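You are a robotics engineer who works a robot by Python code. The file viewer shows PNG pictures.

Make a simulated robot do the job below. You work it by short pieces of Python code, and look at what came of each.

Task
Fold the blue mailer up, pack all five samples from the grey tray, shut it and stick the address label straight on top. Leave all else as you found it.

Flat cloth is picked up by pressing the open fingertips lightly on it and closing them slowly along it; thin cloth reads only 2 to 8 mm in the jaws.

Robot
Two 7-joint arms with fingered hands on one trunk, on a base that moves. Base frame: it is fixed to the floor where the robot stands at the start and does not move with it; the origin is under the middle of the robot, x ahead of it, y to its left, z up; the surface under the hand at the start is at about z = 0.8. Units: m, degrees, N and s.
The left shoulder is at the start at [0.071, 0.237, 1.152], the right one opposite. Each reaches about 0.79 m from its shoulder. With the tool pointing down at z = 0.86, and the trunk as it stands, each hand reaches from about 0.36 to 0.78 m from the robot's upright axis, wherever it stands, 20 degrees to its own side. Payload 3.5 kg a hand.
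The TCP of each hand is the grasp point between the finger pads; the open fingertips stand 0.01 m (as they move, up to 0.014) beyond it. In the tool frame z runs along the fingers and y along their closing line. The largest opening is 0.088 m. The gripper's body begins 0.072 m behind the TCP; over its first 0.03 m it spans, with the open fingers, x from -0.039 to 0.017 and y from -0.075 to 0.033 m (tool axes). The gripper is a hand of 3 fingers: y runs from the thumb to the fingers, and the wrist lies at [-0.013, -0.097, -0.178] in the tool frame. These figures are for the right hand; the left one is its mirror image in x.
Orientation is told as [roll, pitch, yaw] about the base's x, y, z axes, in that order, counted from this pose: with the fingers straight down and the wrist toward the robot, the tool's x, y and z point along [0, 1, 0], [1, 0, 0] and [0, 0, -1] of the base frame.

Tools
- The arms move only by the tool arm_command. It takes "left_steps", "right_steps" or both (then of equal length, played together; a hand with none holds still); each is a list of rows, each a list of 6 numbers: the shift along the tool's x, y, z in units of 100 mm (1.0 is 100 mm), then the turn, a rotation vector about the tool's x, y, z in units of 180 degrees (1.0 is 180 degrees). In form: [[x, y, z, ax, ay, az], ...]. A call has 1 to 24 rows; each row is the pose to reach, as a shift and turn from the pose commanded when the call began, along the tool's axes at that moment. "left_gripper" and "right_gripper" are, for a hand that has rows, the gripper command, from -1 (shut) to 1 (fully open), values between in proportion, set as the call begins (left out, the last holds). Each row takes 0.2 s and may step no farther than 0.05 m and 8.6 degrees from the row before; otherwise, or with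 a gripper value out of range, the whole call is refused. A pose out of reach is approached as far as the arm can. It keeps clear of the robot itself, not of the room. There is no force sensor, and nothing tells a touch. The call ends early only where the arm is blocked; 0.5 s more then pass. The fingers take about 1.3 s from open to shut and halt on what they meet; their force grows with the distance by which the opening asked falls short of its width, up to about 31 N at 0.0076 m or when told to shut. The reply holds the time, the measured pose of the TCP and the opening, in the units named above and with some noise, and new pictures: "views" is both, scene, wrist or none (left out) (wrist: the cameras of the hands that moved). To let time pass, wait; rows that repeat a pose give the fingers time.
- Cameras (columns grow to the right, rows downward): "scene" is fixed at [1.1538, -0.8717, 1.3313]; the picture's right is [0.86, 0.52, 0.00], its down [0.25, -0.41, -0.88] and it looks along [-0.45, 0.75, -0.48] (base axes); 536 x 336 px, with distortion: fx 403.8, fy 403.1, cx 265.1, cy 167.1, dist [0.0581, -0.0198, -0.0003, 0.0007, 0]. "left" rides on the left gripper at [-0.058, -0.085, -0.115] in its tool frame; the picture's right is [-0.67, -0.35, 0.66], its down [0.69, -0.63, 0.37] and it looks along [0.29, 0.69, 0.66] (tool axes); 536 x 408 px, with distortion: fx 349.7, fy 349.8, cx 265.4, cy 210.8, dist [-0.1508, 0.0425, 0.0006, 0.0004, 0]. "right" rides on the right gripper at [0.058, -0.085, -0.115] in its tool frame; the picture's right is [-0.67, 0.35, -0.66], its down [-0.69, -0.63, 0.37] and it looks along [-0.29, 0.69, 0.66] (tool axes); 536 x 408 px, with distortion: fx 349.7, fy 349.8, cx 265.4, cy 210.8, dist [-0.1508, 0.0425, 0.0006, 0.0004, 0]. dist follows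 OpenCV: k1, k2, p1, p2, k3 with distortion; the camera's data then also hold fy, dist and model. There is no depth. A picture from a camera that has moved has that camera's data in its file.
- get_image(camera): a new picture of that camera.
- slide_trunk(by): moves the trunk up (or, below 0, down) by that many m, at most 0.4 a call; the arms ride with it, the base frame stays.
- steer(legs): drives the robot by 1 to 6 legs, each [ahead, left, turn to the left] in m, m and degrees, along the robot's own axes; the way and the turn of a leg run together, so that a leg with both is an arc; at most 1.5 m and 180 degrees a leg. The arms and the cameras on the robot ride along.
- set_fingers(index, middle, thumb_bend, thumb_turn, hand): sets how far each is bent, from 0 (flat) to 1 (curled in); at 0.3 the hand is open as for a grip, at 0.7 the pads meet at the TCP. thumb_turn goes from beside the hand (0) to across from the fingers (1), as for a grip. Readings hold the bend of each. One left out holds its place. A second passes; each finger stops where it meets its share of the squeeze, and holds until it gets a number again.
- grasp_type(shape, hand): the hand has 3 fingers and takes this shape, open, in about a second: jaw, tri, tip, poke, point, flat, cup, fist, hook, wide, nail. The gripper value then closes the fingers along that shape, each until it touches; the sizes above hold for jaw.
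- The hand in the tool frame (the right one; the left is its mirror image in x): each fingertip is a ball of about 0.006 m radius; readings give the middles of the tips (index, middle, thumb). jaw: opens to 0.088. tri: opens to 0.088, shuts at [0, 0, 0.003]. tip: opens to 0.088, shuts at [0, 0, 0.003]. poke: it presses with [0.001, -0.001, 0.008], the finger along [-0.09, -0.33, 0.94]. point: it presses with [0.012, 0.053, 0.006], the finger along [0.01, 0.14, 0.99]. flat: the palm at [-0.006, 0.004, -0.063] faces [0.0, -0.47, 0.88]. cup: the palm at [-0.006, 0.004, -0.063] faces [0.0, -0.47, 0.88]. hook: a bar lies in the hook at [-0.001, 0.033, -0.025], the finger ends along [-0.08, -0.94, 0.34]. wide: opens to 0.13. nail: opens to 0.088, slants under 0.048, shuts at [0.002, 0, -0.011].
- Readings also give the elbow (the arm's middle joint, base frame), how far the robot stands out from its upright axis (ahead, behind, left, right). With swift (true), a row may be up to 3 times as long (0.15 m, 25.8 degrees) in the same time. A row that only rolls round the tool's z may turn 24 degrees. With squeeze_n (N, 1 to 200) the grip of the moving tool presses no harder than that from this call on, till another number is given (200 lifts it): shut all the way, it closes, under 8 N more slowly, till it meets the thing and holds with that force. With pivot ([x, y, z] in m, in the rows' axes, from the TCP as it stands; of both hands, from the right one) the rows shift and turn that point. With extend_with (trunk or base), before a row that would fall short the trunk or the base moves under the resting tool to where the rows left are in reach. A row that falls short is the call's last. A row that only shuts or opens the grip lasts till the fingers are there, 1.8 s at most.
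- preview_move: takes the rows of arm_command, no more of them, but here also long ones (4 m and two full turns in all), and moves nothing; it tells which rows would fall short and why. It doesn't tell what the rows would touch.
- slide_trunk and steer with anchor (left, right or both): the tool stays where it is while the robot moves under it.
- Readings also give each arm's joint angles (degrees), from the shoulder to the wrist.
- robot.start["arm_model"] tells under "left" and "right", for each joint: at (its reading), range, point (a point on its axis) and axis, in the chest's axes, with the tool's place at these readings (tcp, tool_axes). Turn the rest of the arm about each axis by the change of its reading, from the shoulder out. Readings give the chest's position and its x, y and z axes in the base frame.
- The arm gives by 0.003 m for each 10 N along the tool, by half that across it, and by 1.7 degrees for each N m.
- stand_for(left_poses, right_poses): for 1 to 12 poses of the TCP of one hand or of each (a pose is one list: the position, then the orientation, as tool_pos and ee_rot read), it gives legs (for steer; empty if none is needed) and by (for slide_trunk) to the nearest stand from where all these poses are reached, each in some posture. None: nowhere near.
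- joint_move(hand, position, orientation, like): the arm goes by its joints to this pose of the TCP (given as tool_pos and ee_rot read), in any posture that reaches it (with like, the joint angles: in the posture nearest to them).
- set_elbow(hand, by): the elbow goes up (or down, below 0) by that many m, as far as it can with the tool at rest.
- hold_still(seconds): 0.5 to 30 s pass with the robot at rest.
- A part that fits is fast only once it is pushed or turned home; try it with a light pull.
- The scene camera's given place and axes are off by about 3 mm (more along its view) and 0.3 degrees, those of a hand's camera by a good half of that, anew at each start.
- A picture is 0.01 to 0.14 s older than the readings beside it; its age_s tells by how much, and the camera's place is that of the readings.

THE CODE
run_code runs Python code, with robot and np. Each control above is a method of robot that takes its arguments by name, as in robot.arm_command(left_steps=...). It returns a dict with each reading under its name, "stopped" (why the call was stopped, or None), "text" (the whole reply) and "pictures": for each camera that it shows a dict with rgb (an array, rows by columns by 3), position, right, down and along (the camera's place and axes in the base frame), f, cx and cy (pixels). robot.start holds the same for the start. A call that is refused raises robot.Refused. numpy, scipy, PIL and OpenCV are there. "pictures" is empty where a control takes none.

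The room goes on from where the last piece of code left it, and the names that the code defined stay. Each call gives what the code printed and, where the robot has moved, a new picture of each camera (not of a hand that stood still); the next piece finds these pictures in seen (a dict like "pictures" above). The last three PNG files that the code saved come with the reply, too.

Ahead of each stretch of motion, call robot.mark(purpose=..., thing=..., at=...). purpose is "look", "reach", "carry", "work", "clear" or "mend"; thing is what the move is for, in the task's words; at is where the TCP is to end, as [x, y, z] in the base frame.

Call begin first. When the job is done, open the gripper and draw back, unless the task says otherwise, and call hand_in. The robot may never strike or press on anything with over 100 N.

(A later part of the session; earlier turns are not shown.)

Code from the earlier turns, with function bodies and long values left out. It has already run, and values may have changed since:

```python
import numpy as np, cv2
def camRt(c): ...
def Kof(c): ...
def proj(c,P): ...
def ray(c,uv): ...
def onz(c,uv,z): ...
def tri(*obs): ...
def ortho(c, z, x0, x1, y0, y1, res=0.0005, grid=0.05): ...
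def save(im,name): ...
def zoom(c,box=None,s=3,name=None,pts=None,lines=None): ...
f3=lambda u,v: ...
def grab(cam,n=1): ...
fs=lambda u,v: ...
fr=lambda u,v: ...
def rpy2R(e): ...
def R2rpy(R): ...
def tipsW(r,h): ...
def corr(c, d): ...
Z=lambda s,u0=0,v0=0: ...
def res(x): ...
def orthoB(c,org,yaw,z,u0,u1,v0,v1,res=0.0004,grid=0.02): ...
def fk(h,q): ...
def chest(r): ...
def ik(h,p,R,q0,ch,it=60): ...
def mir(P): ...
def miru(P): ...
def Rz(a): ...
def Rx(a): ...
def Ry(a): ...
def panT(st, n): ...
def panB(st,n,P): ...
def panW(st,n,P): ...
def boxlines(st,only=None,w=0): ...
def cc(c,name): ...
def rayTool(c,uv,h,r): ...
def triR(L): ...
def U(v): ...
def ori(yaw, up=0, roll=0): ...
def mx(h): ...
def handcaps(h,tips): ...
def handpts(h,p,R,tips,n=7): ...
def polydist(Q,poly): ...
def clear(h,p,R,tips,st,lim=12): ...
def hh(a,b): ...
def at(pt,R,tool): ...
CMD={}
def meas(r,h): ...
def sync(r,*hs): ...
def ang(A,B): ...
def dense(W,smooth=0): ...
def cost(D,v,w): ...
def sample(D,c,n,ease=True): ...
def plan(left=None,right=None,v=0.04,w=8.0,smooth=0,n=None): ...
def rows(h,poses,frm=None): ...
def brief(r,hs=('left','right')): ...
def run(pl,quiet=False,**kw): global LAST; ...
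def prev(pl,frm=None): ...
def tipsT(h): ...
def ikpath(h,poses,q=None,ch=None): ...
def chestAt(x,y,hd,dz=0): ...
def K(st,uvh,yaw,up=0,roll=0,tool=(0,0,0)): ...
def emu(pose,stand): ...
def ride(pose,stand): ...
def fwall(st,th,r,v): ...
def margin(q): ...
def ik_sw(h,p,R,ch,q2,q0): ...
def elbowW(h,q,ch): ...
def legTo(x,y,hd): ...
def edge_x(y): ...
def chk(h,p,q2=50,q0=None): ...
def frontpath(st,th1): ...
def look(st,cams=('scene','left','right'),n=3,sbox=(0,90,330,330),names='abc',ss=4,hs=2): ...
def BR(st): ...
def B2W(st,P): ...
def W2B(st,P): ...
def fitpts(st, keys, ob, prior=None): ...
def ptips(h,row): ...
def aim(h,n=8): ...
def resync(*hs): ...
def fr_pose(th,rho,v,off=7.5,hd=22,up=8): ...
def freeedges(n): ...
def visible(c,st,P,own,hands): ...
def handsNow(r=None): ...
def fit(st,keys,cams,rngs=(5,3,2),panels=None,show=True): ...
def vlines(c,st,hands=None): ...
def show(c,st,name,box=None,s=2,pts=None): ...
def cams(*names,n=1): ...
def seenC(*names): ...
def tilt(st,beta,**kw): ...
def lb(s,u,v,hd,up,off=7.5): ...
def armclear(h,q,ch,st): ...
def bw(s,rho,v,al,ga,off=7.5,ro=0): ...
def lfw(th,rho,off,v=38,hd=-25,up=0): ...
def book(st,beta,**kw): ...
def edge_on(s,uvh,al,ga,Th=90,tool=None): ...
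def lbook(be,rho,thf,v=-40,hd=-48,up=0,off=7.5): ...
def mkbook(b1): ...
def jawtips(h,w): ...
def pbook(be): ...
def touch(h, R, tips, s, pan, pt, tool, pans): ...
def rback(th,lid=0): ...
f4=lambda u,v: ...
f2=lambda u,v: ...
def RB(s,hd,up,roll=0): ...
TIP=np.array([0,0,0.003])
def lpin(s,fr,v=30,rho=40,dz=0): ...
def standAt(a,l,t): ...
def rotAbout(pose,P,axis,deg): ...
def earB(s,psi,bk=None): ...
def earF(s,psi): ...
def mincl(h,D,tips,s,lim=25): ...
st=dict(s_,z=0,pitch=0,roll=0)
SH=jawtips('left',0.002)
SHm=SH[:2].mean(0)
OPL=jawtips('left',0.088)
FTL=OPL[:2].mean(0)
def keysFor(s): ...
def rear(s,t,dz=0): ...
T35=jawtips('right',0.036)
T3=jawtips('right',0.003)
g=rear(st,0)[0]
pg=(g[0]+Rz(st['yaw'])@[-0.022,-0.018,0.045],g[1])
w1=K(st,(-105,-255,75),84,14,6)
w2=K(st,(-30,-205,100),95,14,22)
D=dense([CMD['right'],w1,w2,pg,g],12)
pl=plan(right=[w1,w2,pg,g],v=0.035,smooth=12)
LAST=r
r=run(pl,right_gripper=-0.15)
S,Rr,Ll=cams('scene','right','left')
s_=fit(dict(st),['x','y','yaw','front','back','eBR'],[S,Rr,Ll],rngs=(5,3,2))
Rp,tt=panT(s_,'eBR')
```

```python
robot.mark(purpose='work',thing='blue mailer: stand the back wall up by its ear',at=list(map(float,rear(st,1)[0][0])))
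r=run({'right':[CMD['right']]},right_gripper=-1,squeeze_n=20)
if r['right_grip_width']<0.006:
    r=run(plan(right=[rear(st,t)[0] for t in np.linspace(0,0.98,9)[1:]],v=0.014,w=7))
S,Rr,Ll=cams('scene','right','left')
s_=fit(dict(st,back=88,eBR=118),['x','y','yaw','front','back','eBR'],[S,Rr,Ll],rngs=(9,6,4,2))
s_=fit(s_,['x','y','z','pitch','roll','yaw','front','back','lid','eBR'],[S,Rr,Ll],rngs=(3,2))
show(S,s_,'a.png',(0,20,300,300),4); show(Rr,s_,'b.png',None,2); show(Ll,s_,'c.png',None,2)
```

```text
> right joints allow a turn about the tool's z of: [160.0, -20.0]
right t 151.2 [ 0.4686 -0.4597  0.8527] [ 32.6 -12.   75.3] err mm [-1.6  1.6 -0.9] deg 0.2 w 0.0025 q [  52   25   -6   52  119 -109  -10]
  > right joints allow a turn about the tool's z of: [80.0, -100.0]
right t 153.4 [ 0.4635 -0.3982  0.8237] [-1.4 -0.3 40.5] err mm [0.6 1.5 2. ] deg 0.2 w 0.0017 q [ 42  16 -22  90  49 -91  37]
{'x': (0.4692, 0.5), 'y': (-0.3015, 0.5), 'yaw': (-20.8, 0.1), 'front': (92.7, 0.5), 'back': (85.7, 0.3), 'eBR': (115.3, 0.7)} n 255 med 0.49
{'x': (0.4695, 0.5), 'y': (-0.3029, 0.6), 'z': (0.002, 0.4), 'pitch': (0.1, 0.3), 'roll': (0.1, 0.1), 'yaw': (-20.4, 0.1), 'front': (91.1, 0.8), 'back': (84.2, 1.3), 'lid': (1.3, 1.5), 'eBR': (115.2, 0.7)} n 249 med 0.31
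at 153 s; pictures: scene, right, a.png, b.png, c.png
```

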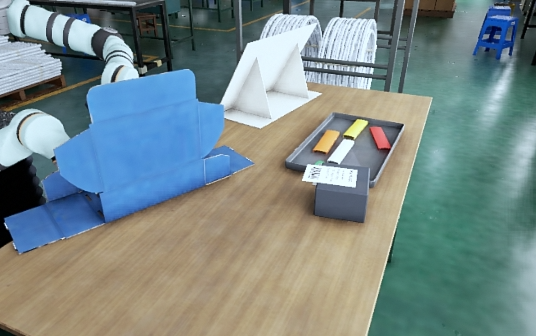

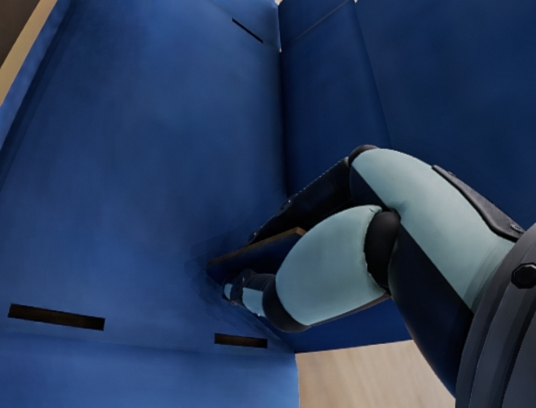

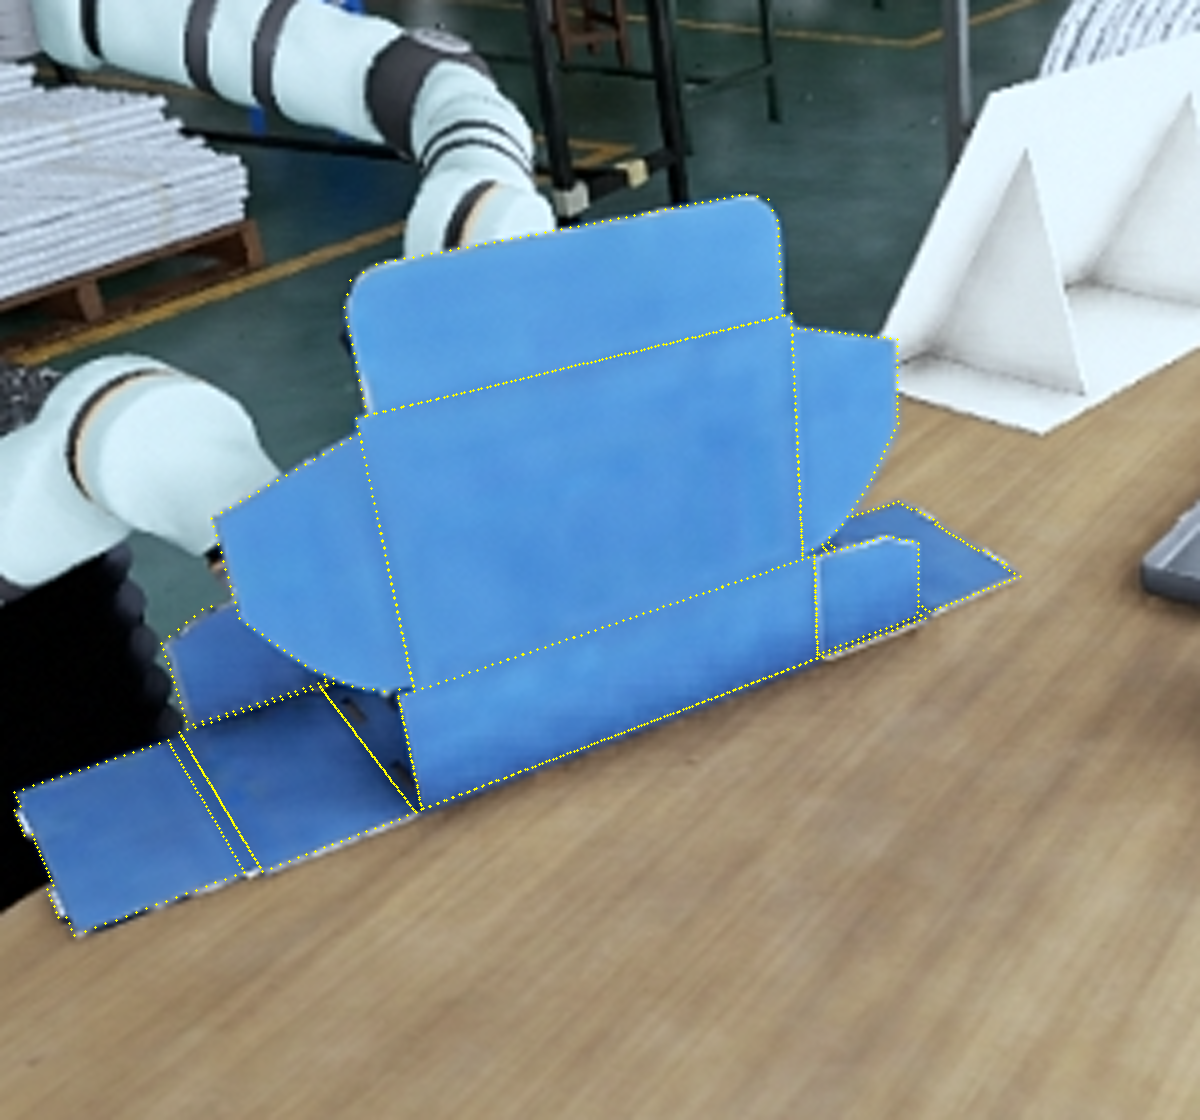

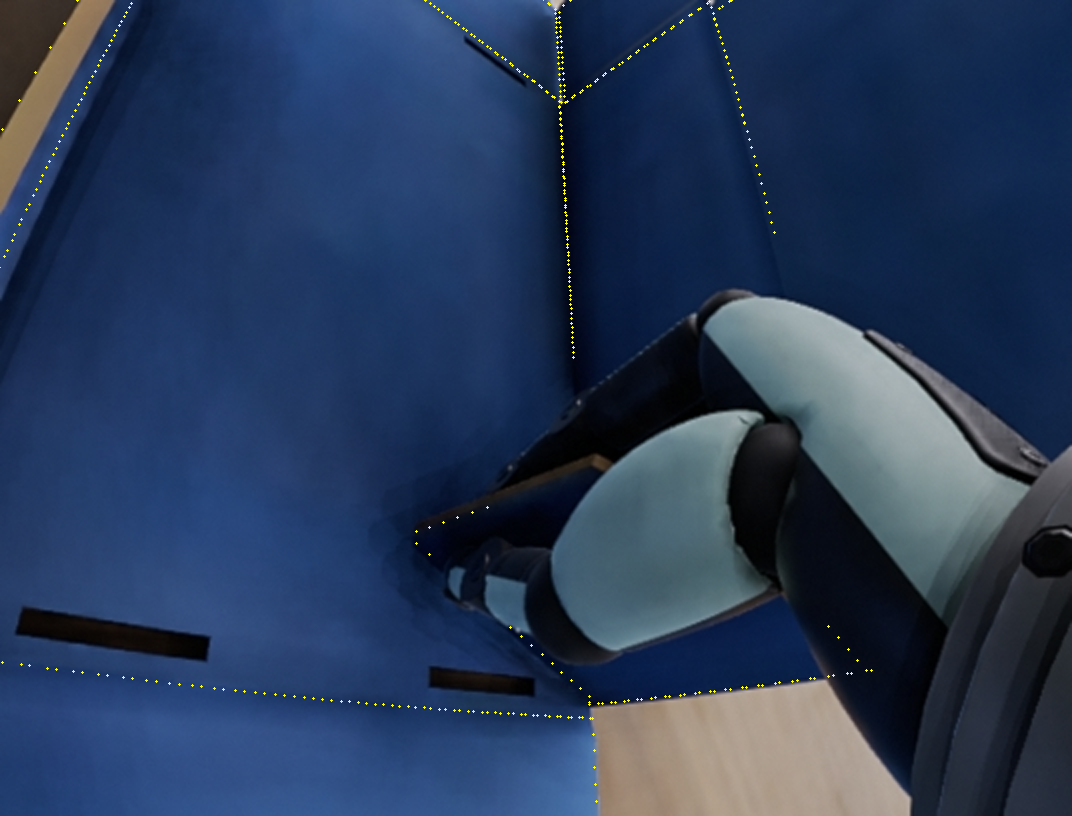

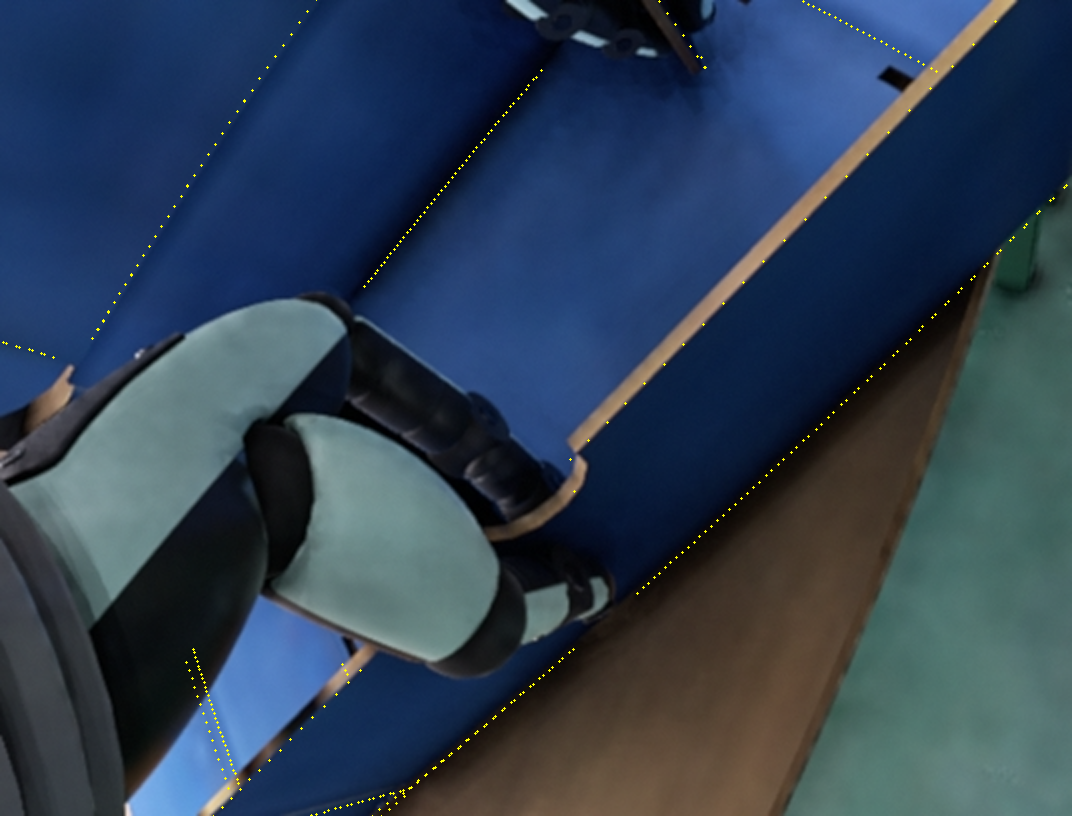

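```python
st=dict(s_,z=0,pitch=0,roll=0,lid=0,back=85.5,front=91.5)
sT=dict(st,x=0.462,y=-0.38,yaw=31)
def carry(pose,s0,s1):
    Q=Rz(s1['yaw']-s0['yaw']); return (np.array([s1['x'],s1['y'],0])+Q@(pose[0]-[s0['x'],s0['y'],0]),Q@pose[1])
def lerp(s0,s1,t): return {k:s0.get(k,0)+(s1.get(k,0)-s0.get(k,0))*t for k in set(s0)|set(s1)}
Lup=(CMD['left'][0]+[0,0,0.0085],CMD['left'][1]); R0p=CMD['right']
ts=np.r_[0,np.cumsum([.6]+[1]*7+[.7,.4])]; ts=ts[1:]/ts[-1]
pl={'left':[Lup]+[carry(Lup,st,lerp(st,sT,t)) for t in ts],'right':[R0p]+[carry(R0p,st,lerp(st,sT,t)) for t in ts]}
print(prev(pl))
for h in pl: print(h,[(q.round().tolist(),round(e,4)) for q,e in ikpath(h,pl[h])[-1:]], pl[h][-1][0])
print([max(np.linalg.norm(b[0]-a[0]) for a,b in zip(P[:-1],P[1:])) for P in pl.values()])
```

```text
every row is in reach
left fingertips at the last pose, as now bent (base frame): [[0.391, -0.406, 0.84], [0.384, -0.393, 0.839], [0.381, -0.406, 0.841]]
right fingertips at the last pose, as now bent (base frame): [[0.53, -0.444, 0.82], [0.544, -0.442, 0.819], [0.534, -0.452, 0.82]]
left [([83.0, 14.0, -76.0, 75.0, 85.0, -103.0, 126.0], np.float64(0.0001))] [ 0.3885 -0.4014  0.8421]
right [([61.0, 23.0, -17.0, 46.0, 94.0, -92.0, -40.0], np.float64(0.0))] [ 0.5335 -0.4455  0.8217]
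[np.float64(0.01678889799930228), np.float64(0.012402061098497673)]
at 153 s; pictures: scene
```

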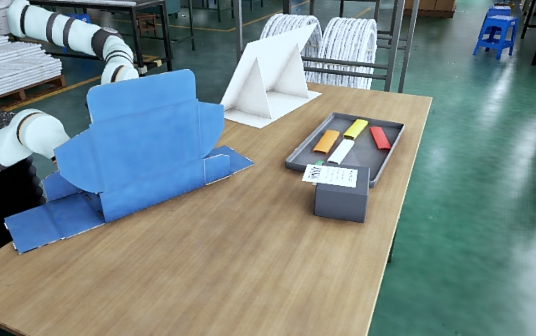

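```python
robot.mark(purpose='carry',thing='blue mailer: turn it so the left flap overhangs',at=list(map(float,pl['right'][-1][0])))
r=run(pl)
Rh=(CMD['right'][0]+[0,0,-0.0125],CMD['right'][1])
robot.mark(purpose='work',thing='blue mailer: press the base down',at=list(map(float,Rh[0])))
r=run(plan(right=[Rh],n=2),squeeze_n=200,right_gripper=-1)
S,Rr,Ll=cams('scene','right','left')
s_=fit(dict(sT,back=90),['x','y','yaw','front','back','eBR'],[S,Rr,Ll],rngs=(9,6,4,2))
s_=fit(s_,['x','y','z','pitch','roll','yaw','front','back','lid','eBR'],[S,Rr,Ll],rngs=(3,2))
show(S,s_,'a.png',(0,20,300,320),3); show(Rr,s_,'b.png',None,2); show(Ll,s_,'c.png',None,2)
print(r['right_fingertips'],tipsW(r,'right'))
```

```text
> left joints allow a turn about the tool's z of: [130.0, -50.0]
  > right joints allow a turn about the tool's z of: [70.0, -10.0]
left t 156.1 [ 0.3902 -0.3999  0.8409] [ 0.4 14.9 30.1] err mm [ 1.7  1.5 -1.2] deg 0.3 w 0.0 q [  84   14  -76   76   86 -103  127]
right t 156.1 [ 0.5333 -0.4448  0.822 ] [-1.2 -0.4 92.1] err mm [-0.2  0.7  0.3] deg 0.2 w 0.0006 q [ 60  23 -16  48  94 -93 -38]
  > right joints allow a turn about the tool's z of: [70.0, -10.0]
right t 157.2 [ 0.5348 -0.4447  0.8167] [-1.3 -0.5 92.2] err mm [1.3 0.8 7.5] deg 0.3 w 0.0002 q [ 61  22 -16  46  94 -92 -40]
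{'x': (0.4631, 0.6), 'y': (-0.379, 0.7), 'yaw': (30.9, 0.1), 'front': (89.1, 0.4), 'back': (92.2, 0.1), 'eBR': (115.9, 1.0)} n 265 med 0.44
{'x': (0.4644, 0.6), 'y': (-0.3793, 0.8), 'z': (0.0007, 0.4), 'pitch': (0.1, 0.3), 'roll': (-0.2, 0.1), 'yaw': (30.9, 0.1), 'front': (87.9, 0.7), 'back': (93.8, 0.8), 'lid': (-1.9, 1.0), 'eBR': (116.8, 1.0)} n 265 med 0.35
[[0.0052, 0.0013, 0.0026], [-0.0081, 0.0019, 0.002], [0.0023, -0.0074, 0.0025]] [[ 0.5296 -0.4436  0.814 ]
 [ 0.5429 -0.4425  0.8149]
 [ 0.5328 -0.4522  0.8141]]
at 157 s; pictures: scene, right, left, a.png, b.png, c.png
```

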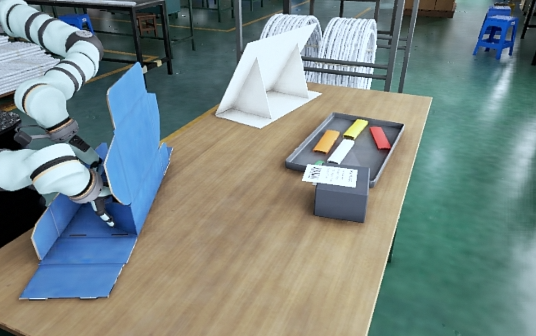

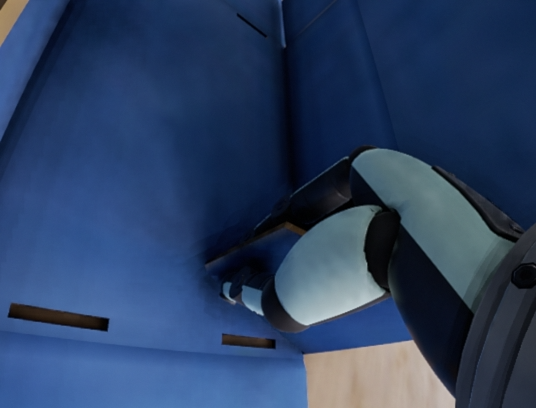

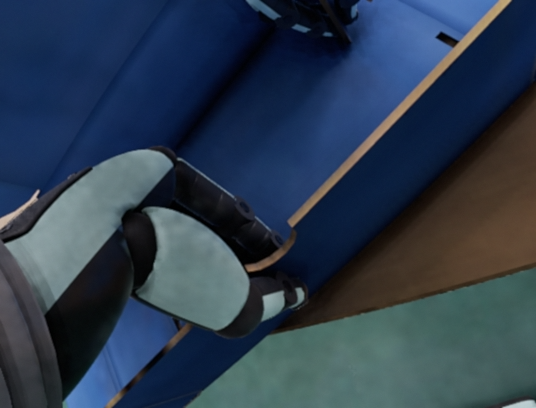

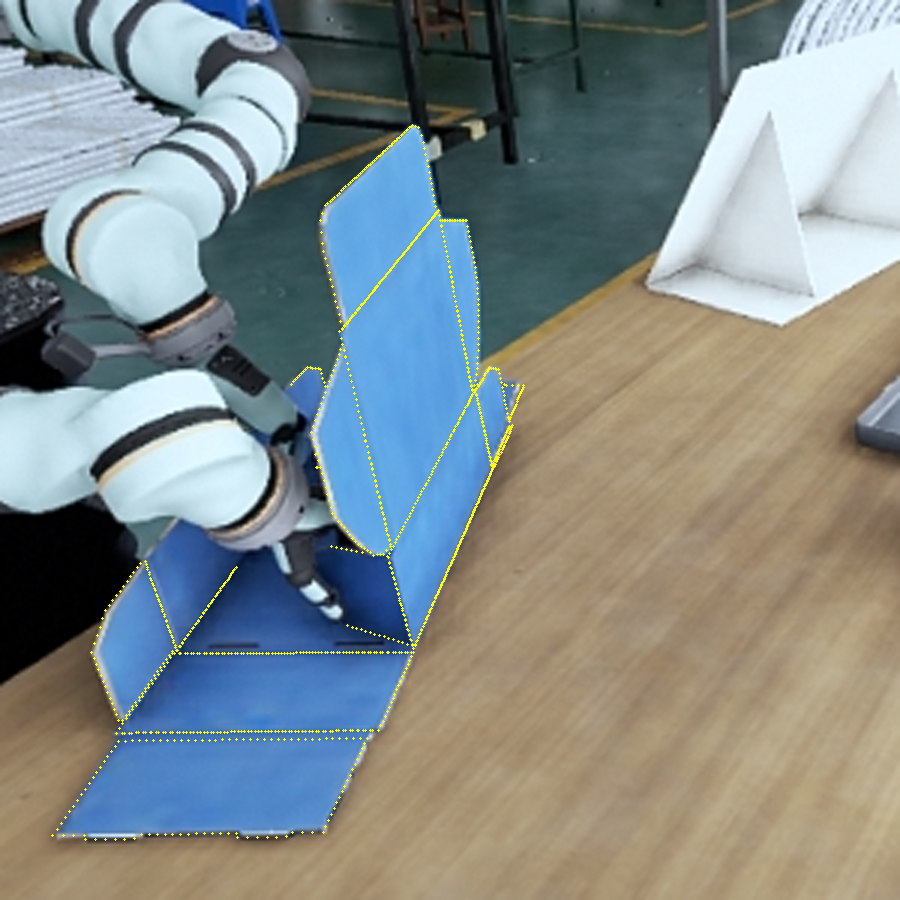

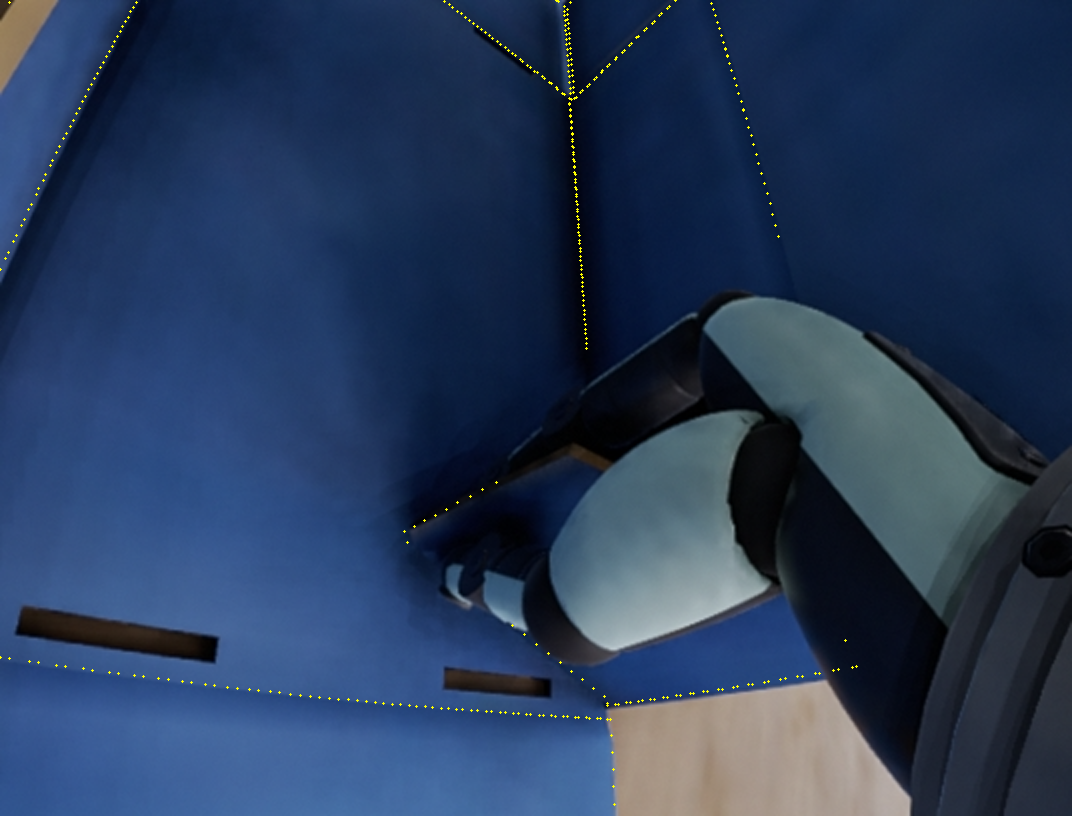

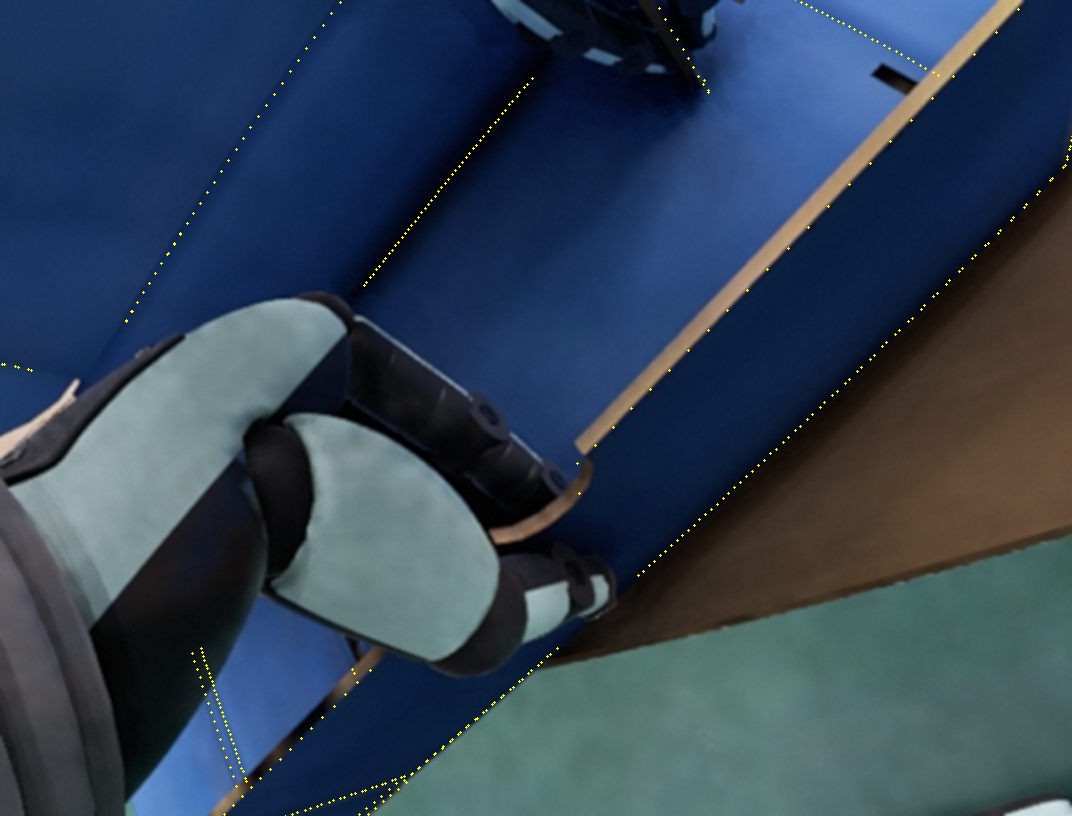

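```python
st=dict(s_,z=0,pitch=0,roll=0,lid=0,back=92.2,front=89,x=0.4637,y=-0.3792)
T40=jawtips('left',0.04)
def lfront(th):
    I=lambda ys:float(np.interp(th,(92,100,115,135,155,170),ys))
    s=dict(st,front=th); R=RB(s,I((-2,-4,-8,-12,-15,-16)),I((-14,-10,-3,5,10,12)))
    return at(panW(s,'front',(-79-I((38,42,54,58,58,57)),I((20,20,20,20,20,20)),-7.5)),R,T40[2]),s
Rhold=('right',*meas(LAST,'right'),tipsT('right'))
for th in (92,100,115,125,135,145,155,170):
    (p,R),s=lfront(th); print(th,W2B(s,p).round(),clear('left',p,R,T40,s,15),clear(*Rhold,s,25).get('front'),clear(*Rhold,s,25).get('eFR'),hh(('left',p,R,T40),Rhold))
print(W2B(st,CMD['left'][0]))
# ears with the shut left hand
def learF(s,psi,fr):
    I=lambda ys:float(np.interp(psi,(0,30,60,90,110,135),ys))
    s=dict(s,eFL=psi,front=fr)
    R=RB(s,I((-72,-76,-82,-92,-100,-110)),I((38,36,32,28,26,24)))
    p,w=touch('left',R,SH,s,'eFL',(-79-I((30,30,30,28,27,26)),122+I((56,57,59,61,62,62))),SHm,('eFL',))
    return p,s,w
def learB(s,psi):
    I=lambda ys:float(np.interp(psi,(0,30,60,90,120,145,165),ys))
    s=dict(s,eBL=psi)
    R=RB(s,I((-98,-96,-92,-82,-66,-52,-42)),I((44,42,38,32,26,22,20)))
    p,w=touch('left',R,SH,s,'eBL',(79+I((40,40,42,44,46,48,48)),122+I((57,58,60,62,63,63,63))),SHm,('eBL',))
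    return p,s,w
for a in (0,30,60,90,110,135):
    (p,R),s,w=learF(st,a,82); Rp,t=panT(s,'eFL'); print('F',a,W2B(s,p).round(),[((W2B(s,p+R@t_)-t)@Rp-[-79,122,0]).round().tolist() for t_ in SH],clear('left',p,R,SH,s,12))
for a in (0,30,60,90,120,145,165):
    (p,R),s,w=learB(dict(st,front=82,eFL=66),a); Rp,t=panT(s,'eBL'); print('B',a,W2B(s,p).round(),[((W2B(s,p+R@t_)-t)@Rp-[79,122,0]).round().tolist() for t_ in SH],clear('left',p,R,SH,s,12))
```

```text
92 [-58.  19.  35.] {'front': (-10.3, 't1')} None None (73, 'i1', 'i1')
100 [-52.  18.  41.] {'front': (-4.1, 't1')} None None (69, 'i1', 'i1')
115 [-36.  16.  54.] {'front': (-0.8, 't2')} None None (59, 'i1', 'i1')
125 [-26.  15.  54.] {'front': (-0.8, 't2')} None None (55, 'i1', 'i1')
135 [-17.  14.  52.] {'front': (-0.8, 't2')} (24.1, 't1') None (53, 'i1', 'i1')
145 [-10.  14.  46.] {'front': (-0.8, 't2')} (18.3, 't1') (24.8, 't1') (51, 'i1', 'i1')
155 [-4. 13. 39.] {'front': (-0.8, 't2')} (18.6, 't1') (25.0, 't1') (49, 'i1', 'i1')
170 [ 1. 13. 26.] {'base': (9.0, 't2'), 'front': (-0.8, 't2'), 'table': (12.0, 't2')} (17.6, 't2') None (49, 'i1', 'i1')
[-75.9069  19.5482  40.3445]
F 0 [-109.  184.   25.] [[-31.0, 54.0, -28.0], [-29.0, 58.0, -15.0], [-22.0, 67.0, -29.0]] {'eFL': (-0.0, 'm1')}
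F 30 [-76. 188.  30.] [[-31.0, 52.0, -25.0], [-29.0, 62.0, -15.0], [-22.0, 64.0, -31.0]] {'eFL': (0.0, 'm2')}
F 60 [-45. 175.  34.] [[-31.0, 53.0, -22.0], [-29.0, 65.0, -17.0], [-23.0, 61.0, -32.0]] {'eFL': (-0.0, 'm2')}
F 90 [-24. 147.  36.] [[-29.0, 54.0, -17.0], [-27.0, 68.0, -17.0], [-21.0, 58.0, -31.0]] {'eFL': (-0.0, 'm2')}
F 110 [-21. 123.  35.] [[-28.0, 55.0, -14.0], [-26.0, 69.0, -16.0], [-20.0, 57.0, -28.0]] {'eFL': (-0.0, 'm2')}
F 135 [-27.  97.  33.] [[-27.0, 56.0, -13.0], [-25.0, 68.0, -19.0], [-20.0, 54.0, -27.0]] {'dustL': (9.5, 'ring'), 'eFL': (-0.0, 'i2')}
B 0 [ 92. 186.  38.] [[40.0, 58.0, -9.0], [40.0, 56.0, -23.0], [30.0, 68.0, -15.0]] {'eBL': (0.0, 'i2')}
B 30 [ 61. 187.  37.] [[40.0, 62.0, -10.0], [40.0, 54.0, -21.0], [30.0, 68.0, -20.0]] {'eBL': (0.0, 'i2')}
B 60 [ 31. 172.  38.] [[42.0, 66.0, -11.0], [42.0, 54.0, -18.0], [33.0, 68.0, -24.0]] {'eBL': (-0.0, 'i2')}
B 90 [ 12. 143.  40.] [[44.0, 69.0, -13.0], [44.0, 55.0, -15.0], [36.0, 66.0, -27.0]] {'eBL': (-0.0, 'm2')}
B 120 [  9. 113.  43.] [[46.0, 70.0, -19.0], [46.0, 56.0, -18.0], [40.0, 64.0, -32.0]] {'eBL': (-0.0, 'm2'), 'eFL': (1.3, 't1')}
B 145 [18. 87. 46.] [[48.0, 70.0, -23.0], [48.0, 56.0, -19.0], [43.0, 61.0, -35.0]] {'eBL': (0.0, 'm2')}
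B 165 [33. 70. 47.] [[48.0, 69.0, -25.0], [48.0, 57.0, -19.0], [43.0, 58.0, -36.0]] {'lid': (11.9, 'm1'), 'eBL': (0.0, 'm2')}
at 157 s; pictures: none, as the robot has not moved
```

```python
W=[lfront(t)[0] for t in (100,108,115,125,135,145,155,163,170)]
a=lfront(93)[0]
pl1=plan(left=[a],n=4)['left']; CM=CMD['left']; CMD['left']=a; pl2=plan(left=W,v=0.016,w=7,smooth=3)['left']; CMD['left']=CM
print(len(pl2),prev({'left':pl1+pl2}))
robot.mark(purpose='work',thing='blue mailer: over-bend the front wall crease',at=list(map(float,W[-1][0])))
r=run({'left':pl1+pl2},left_gripper=-0.09)
S,Rr,Ll=cams('scene','right','left')
s_=fit(dict(st,front=168),['x','y','yaw','front','back'],[S,Rr,Ll],rngs=(9,6,4,2))
show(S,s_,'a.png',(0,20,300,320),3); show(Rr,s_,'b.png',None,2); show(Ll,s_,'c.png',None,2)
```

```text
7 every row is in reach
left fingertips at the last pose, as now bent (base frame): [[0.46, -0.372, 0.824], [0.458, -0.358, 0.824], [0.451, -0.37, 0.822]]
  > left joints allow a turn about the tool's z of: [60.0, -60.0]
left t 159.8 [ 0.4516 -0.373   0.8435] [ 0.1 -9.6 14.8] err mm [-6.  -5.2 15.9] deg 2.4 w 0.0464 q [ 82  18 -83  78  54 -86 116]
{'x': (0.4706, 0.4), 'y': (-0.372, 0.6), 'yaw': (27.1, 0.1), 'front': (160.6, 0.9), 'back': (92.3, 0.1)} n 277 med 0.65
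at 161 s; pictures: scene, left, a.png, b.png, c.png
```

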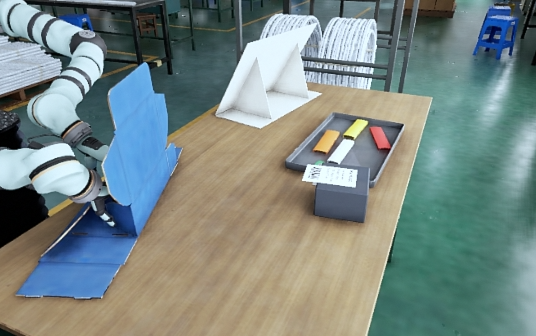

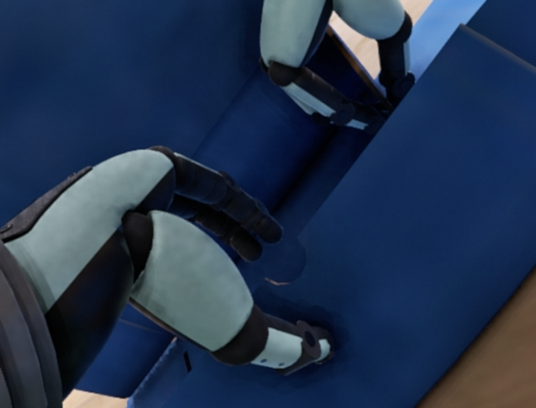

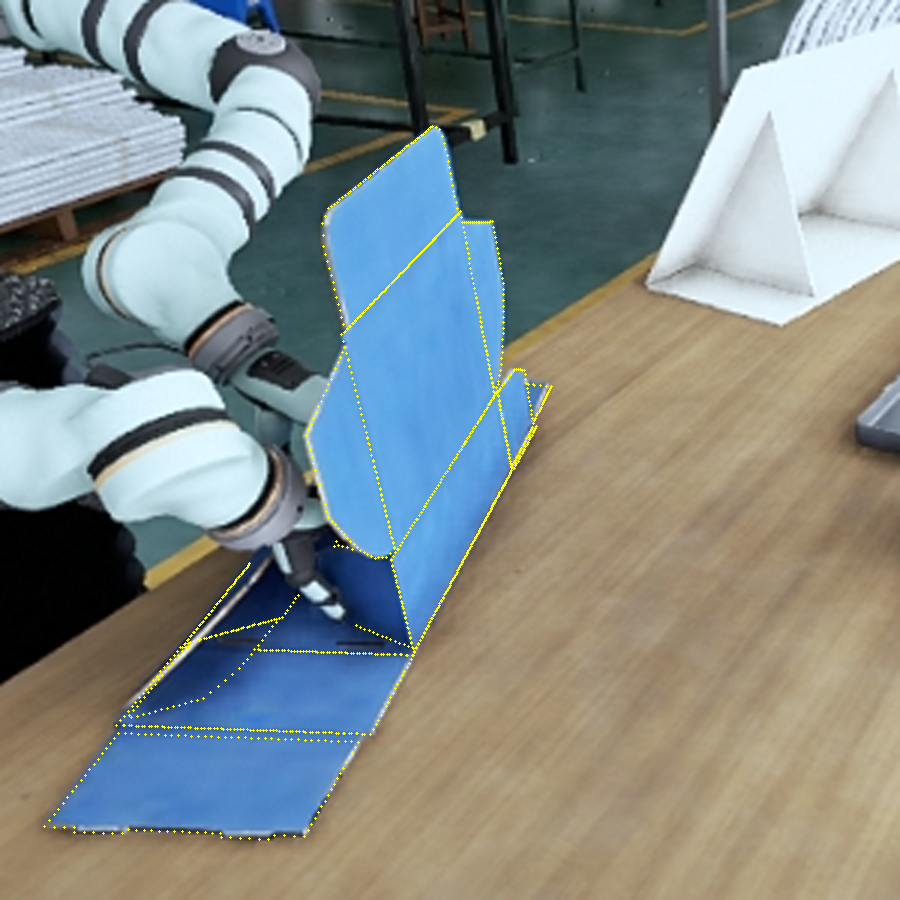

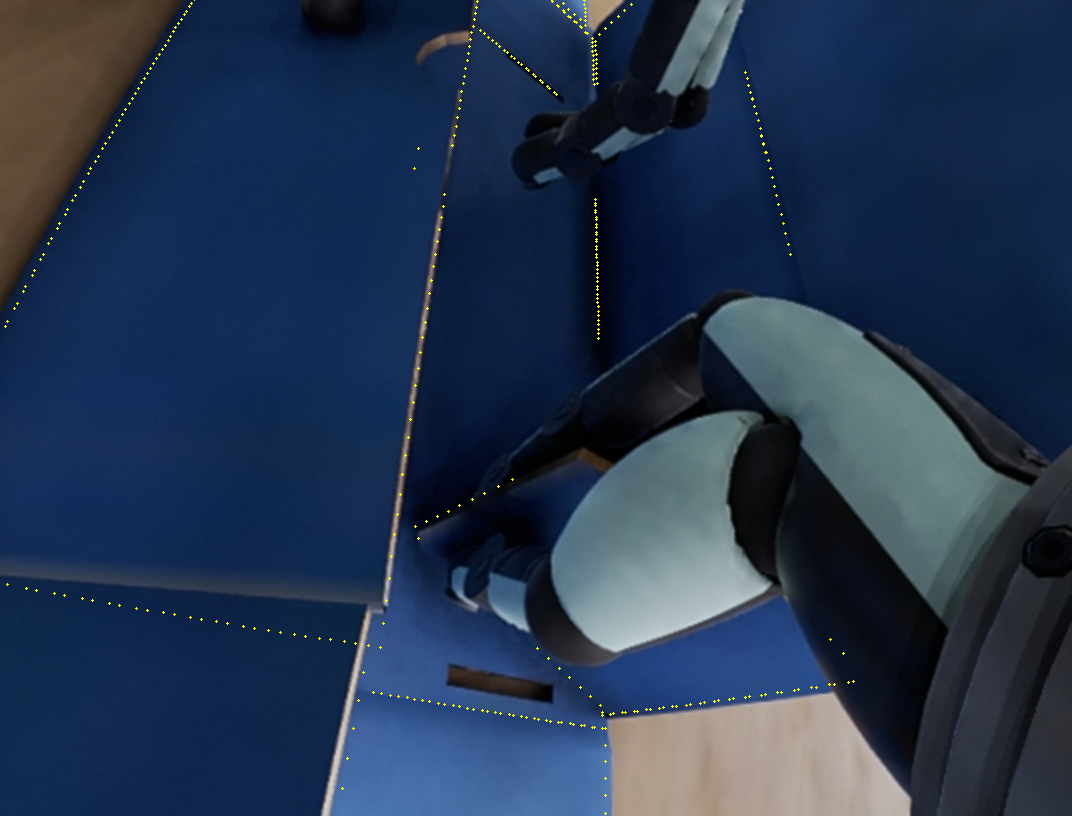

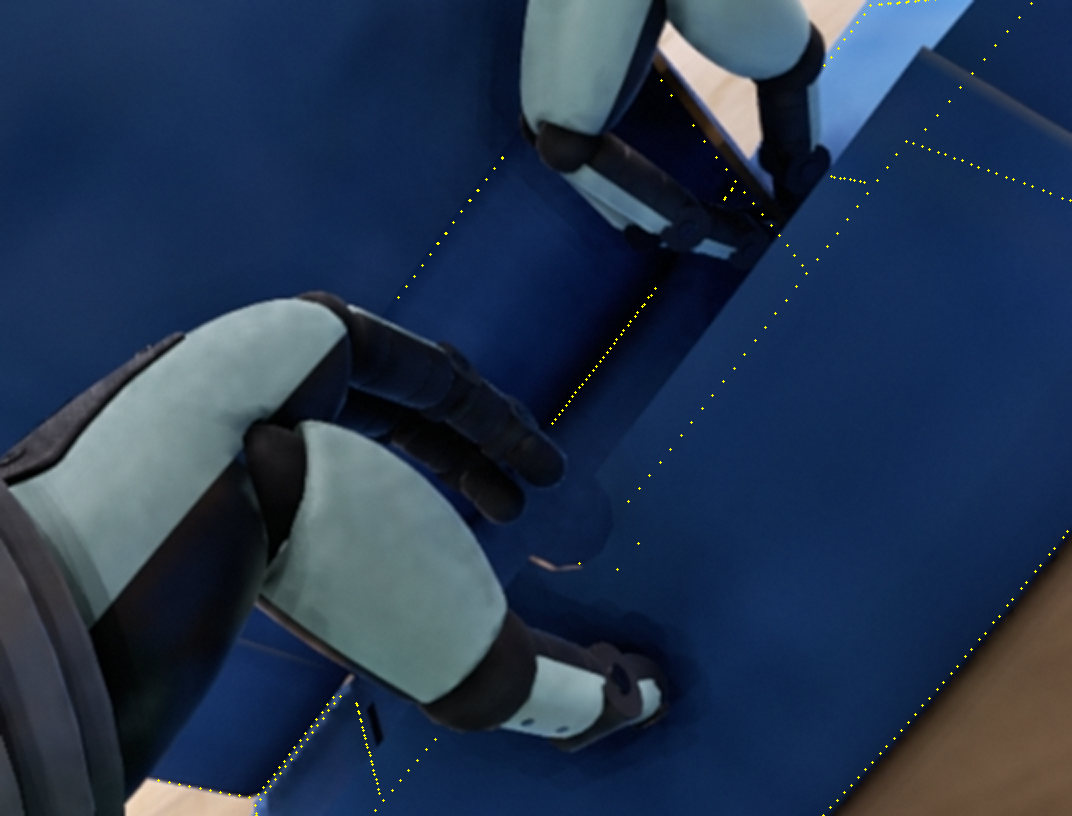

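```python
s_=fit(dict(s_,front=142),['x','y','yaw','front','back'],[S,Rr,Ll],rngs=(9,6,4,2))
s_=fit(s_,['x','y','z','pitch','roll','yaw','front','back','eFR','eFL'],[S,Rr,Ll],rngs=(3,2))
show(S,s_,'a.png',(0,120,200,320),5); show(Rr,s_,'b.png',None,2); show(Ll,s_,'c.png',None,2)
print(clear('left',*meas(LAST,'left'),tipsT('left'),s_,25),LAST['left_fingertips'],hh(('left',*meas(LAST,'left'),tipsT('left')),('right',*meas(LAST,'right'),tipsT('right'))))
print(LAST['text'])
```

```text
{'x': (0.4706, 0.3), 'y': (-0.3719, 0.6), 'yaw': (27.1, 0.1), 'front': (134.7, 0.6), 'back': (92.3, 0.1)} n 282 med 0.48
{'x': (0.4707, 0.4), 'y': (-0.3727, 0.6), 'z': (0.0006, 0.3), 'pitch': (-0.3, 0.3), 'roll': (-0.2, 0.2), 'yaw': (27.2, 0.1), 'front': (135.2, 0.7), 'back': (91.9, 0.3), 'eFR': (-0.0, 0.9), 'eFL': (0.0, 12.5)} n 283 med 0.42
{'front': (-3.9, 't2')} [[-0.0047, 0.0246, 0.003], [0.0114, 0.0256, 0.0028], [0.0014, -0.0362, 0.0017]] (47, 'i1', 'i1')
time: 159.8
left_tool_pos: [0.4516, -0.373, 0.8435]
left_ee_rot: [0.1, -9.6, 14.8]
left_grip_width: 0.0464
left_shape: jaw
left_bend: [0.52, 0.52, 0.47, 1.0]
left_fingertips: [[-0.0047, 0.0246, 0.003], [0.0114, 0.0256, 0.0028], [0.0014, -0.0362, 0.0017]]
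left_joint angles: [82.4, 17.5, -82.8, 78.3, 53.9, -85.8, 116.2]
left_elbow: [0.1773, -0.1573, 1.0733]
right_tool_pos: [0.5348, -0.4447, 0.8169]
right_ee_rot: [-1.8, -0.5, 92.0]
right_grip_width: 0.0001
right_shape: jaw
right_bend: [0.71, 0.71, 0.67, 1.0]
right_fingertips: [[0.0057, 0.0024, 0.0014], [-0.0082, 0.0022, 0.0029], [-0.0013, -0.0076, 0.0006]]
right_joint angles: [61.5, 21.9, -16.0, 43.7, 93.4, -90.9, -42.2]
right_elbow: [0.2836, -0.6546, 1.0039]
left joints allow a turn about the tool's z of: [60.0, -60.0]
trunk travel left (down, up): [-0.225, 0.23]
robot x, y, heading: [-0.1102, -0.47, 15.4]
stands out: [0.666, 0.251, 0.306, 0.358]
chest position: [-0.1034, -0.4668, 1.1478]
chest axes: [[0.9537, 0.2683, -0.1361], [-0.2708, 0.9626, 0.0003], [0.1311, 0.0366, 0.9907]]
at 161 s; pictures: a.png, b.png, c.png
```

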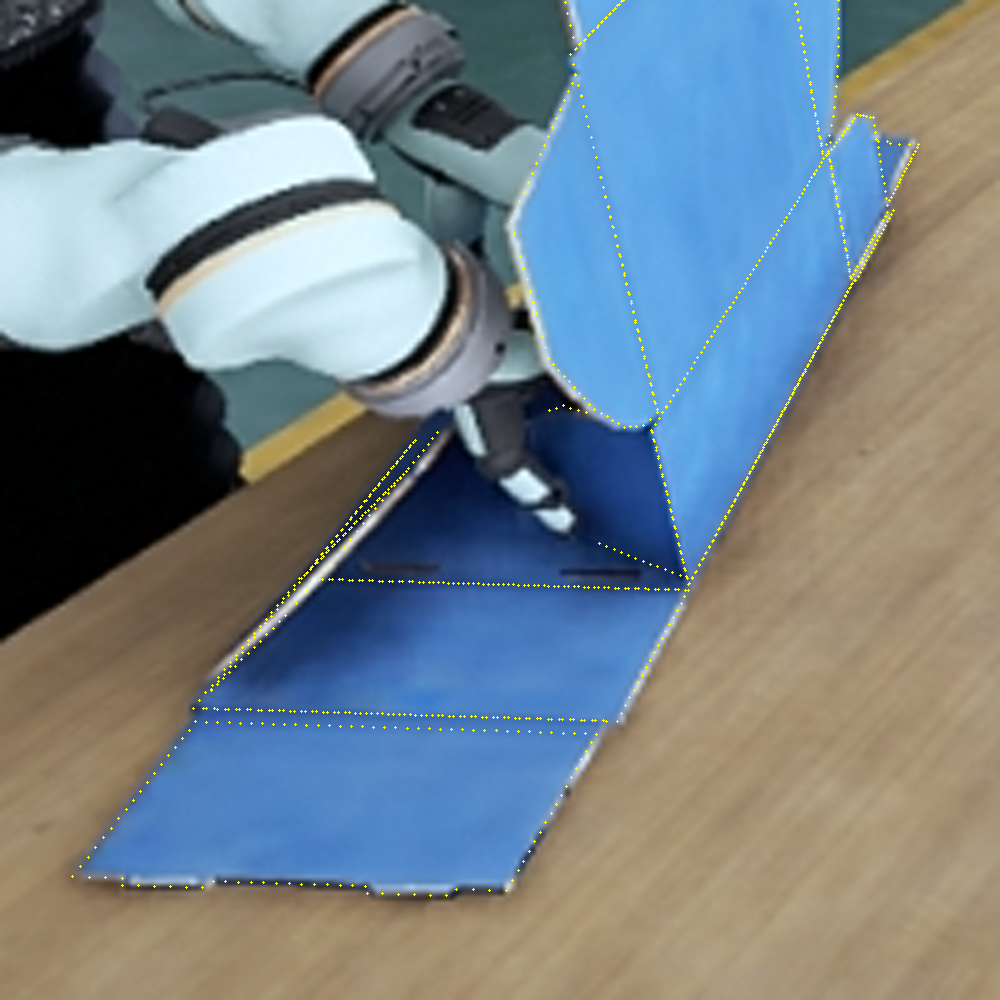

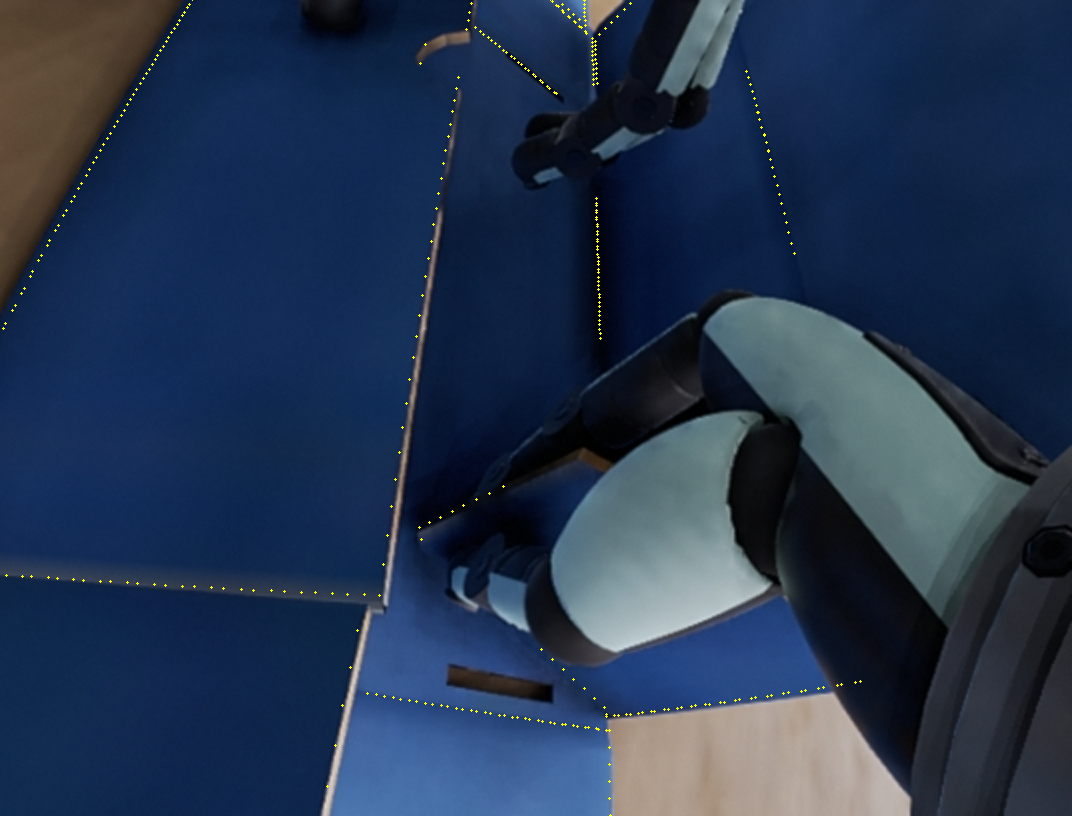

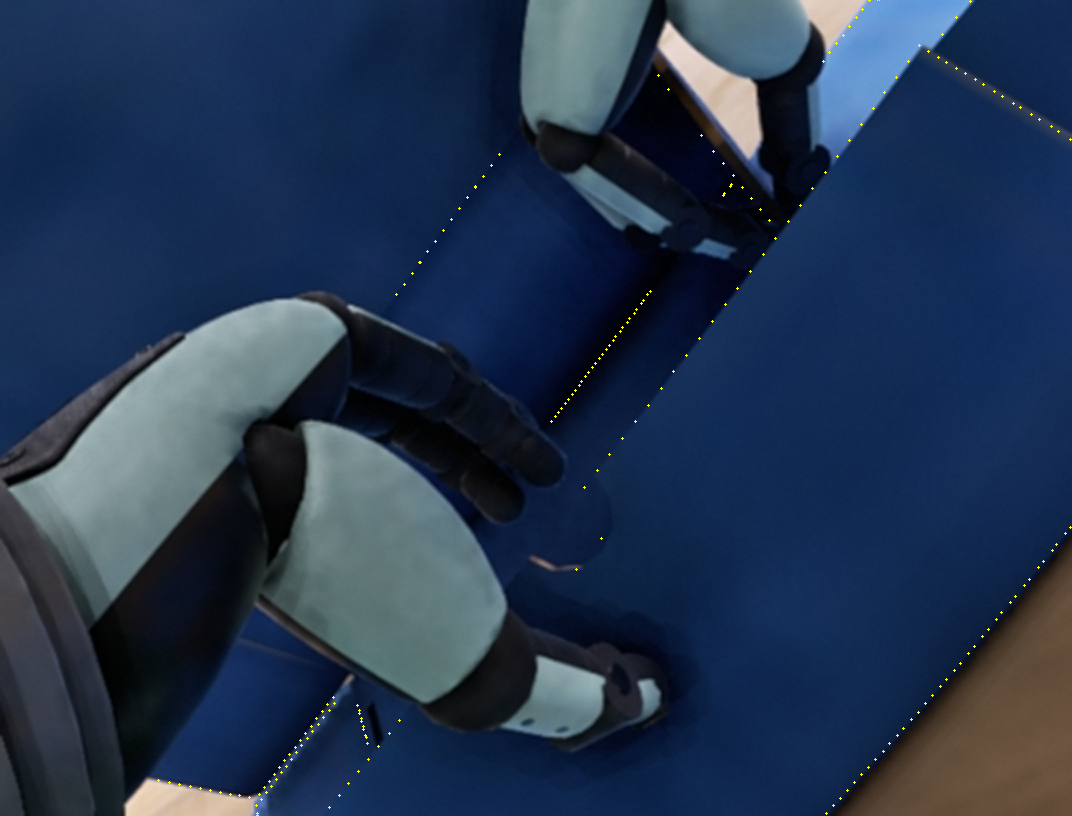

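```python
st=dict(s_,z=0,pitch=0,roll=0,lid=0,back=92.2,eFR=0,eFL=0)
def lback(th,rho,v=20,hd=-12,up=6):
    return at(panW(dict(st,front=th),'front',(-79-rho,v,-7.5)),RB(st,hd,up),T40[2])
W=[lback(130,56),lback(112,60,22,-14,8),lback(92,66,28,-20,12),lback(72,70,42,-28,16),K(st,(-100,75,100),-42,22)]
D=dense(W,4); print(mincl('left',D[len(D)*2//3:],T40,dict(st,front=70)))
robot.mark(purpose='clear',thing='blue mailer: let the front wall come back',at=list(map(float,W[-1][0])))
r=run(plan(left=W,v=0.024,w=7,smooth=4))
S,Rr,Ll=cams('scene','right','left')
s_=fit(dict(st,front=70),['x','y','yaw','front','back'],[S,Rr,Ll],rngs=(9,6,4,2))
show(S,s_,'a.png',(0,20,300,320),3); show(Rr,s_,'b.png',None,2); show(Ll,s_,'c.png',None,2)
```

```text
{'front': (-2.8, 't2', 0)}
  > left joints allow a turn about the tool's z of: [180.0, -90.0]
left t 163.6 [ 0.3487 -0.3515  0.8998] [  0.2 -21.6 -14.6] err mm [ 1.2  0.2 -2. ] deg 0.5 w 0.039 q [ 81  44 -88 122  32 -74 111]
{'x': (0.4777, 0.4), 'y': (-0.3676, 0.4), 'yaw': (22.2, 0.1), 'front': (72.4, 0.3), 'back': (92.2, 0.1)} n 366 med 0.51
at 164 s; pictures: scene, left, a.png, b.png, c.png
```

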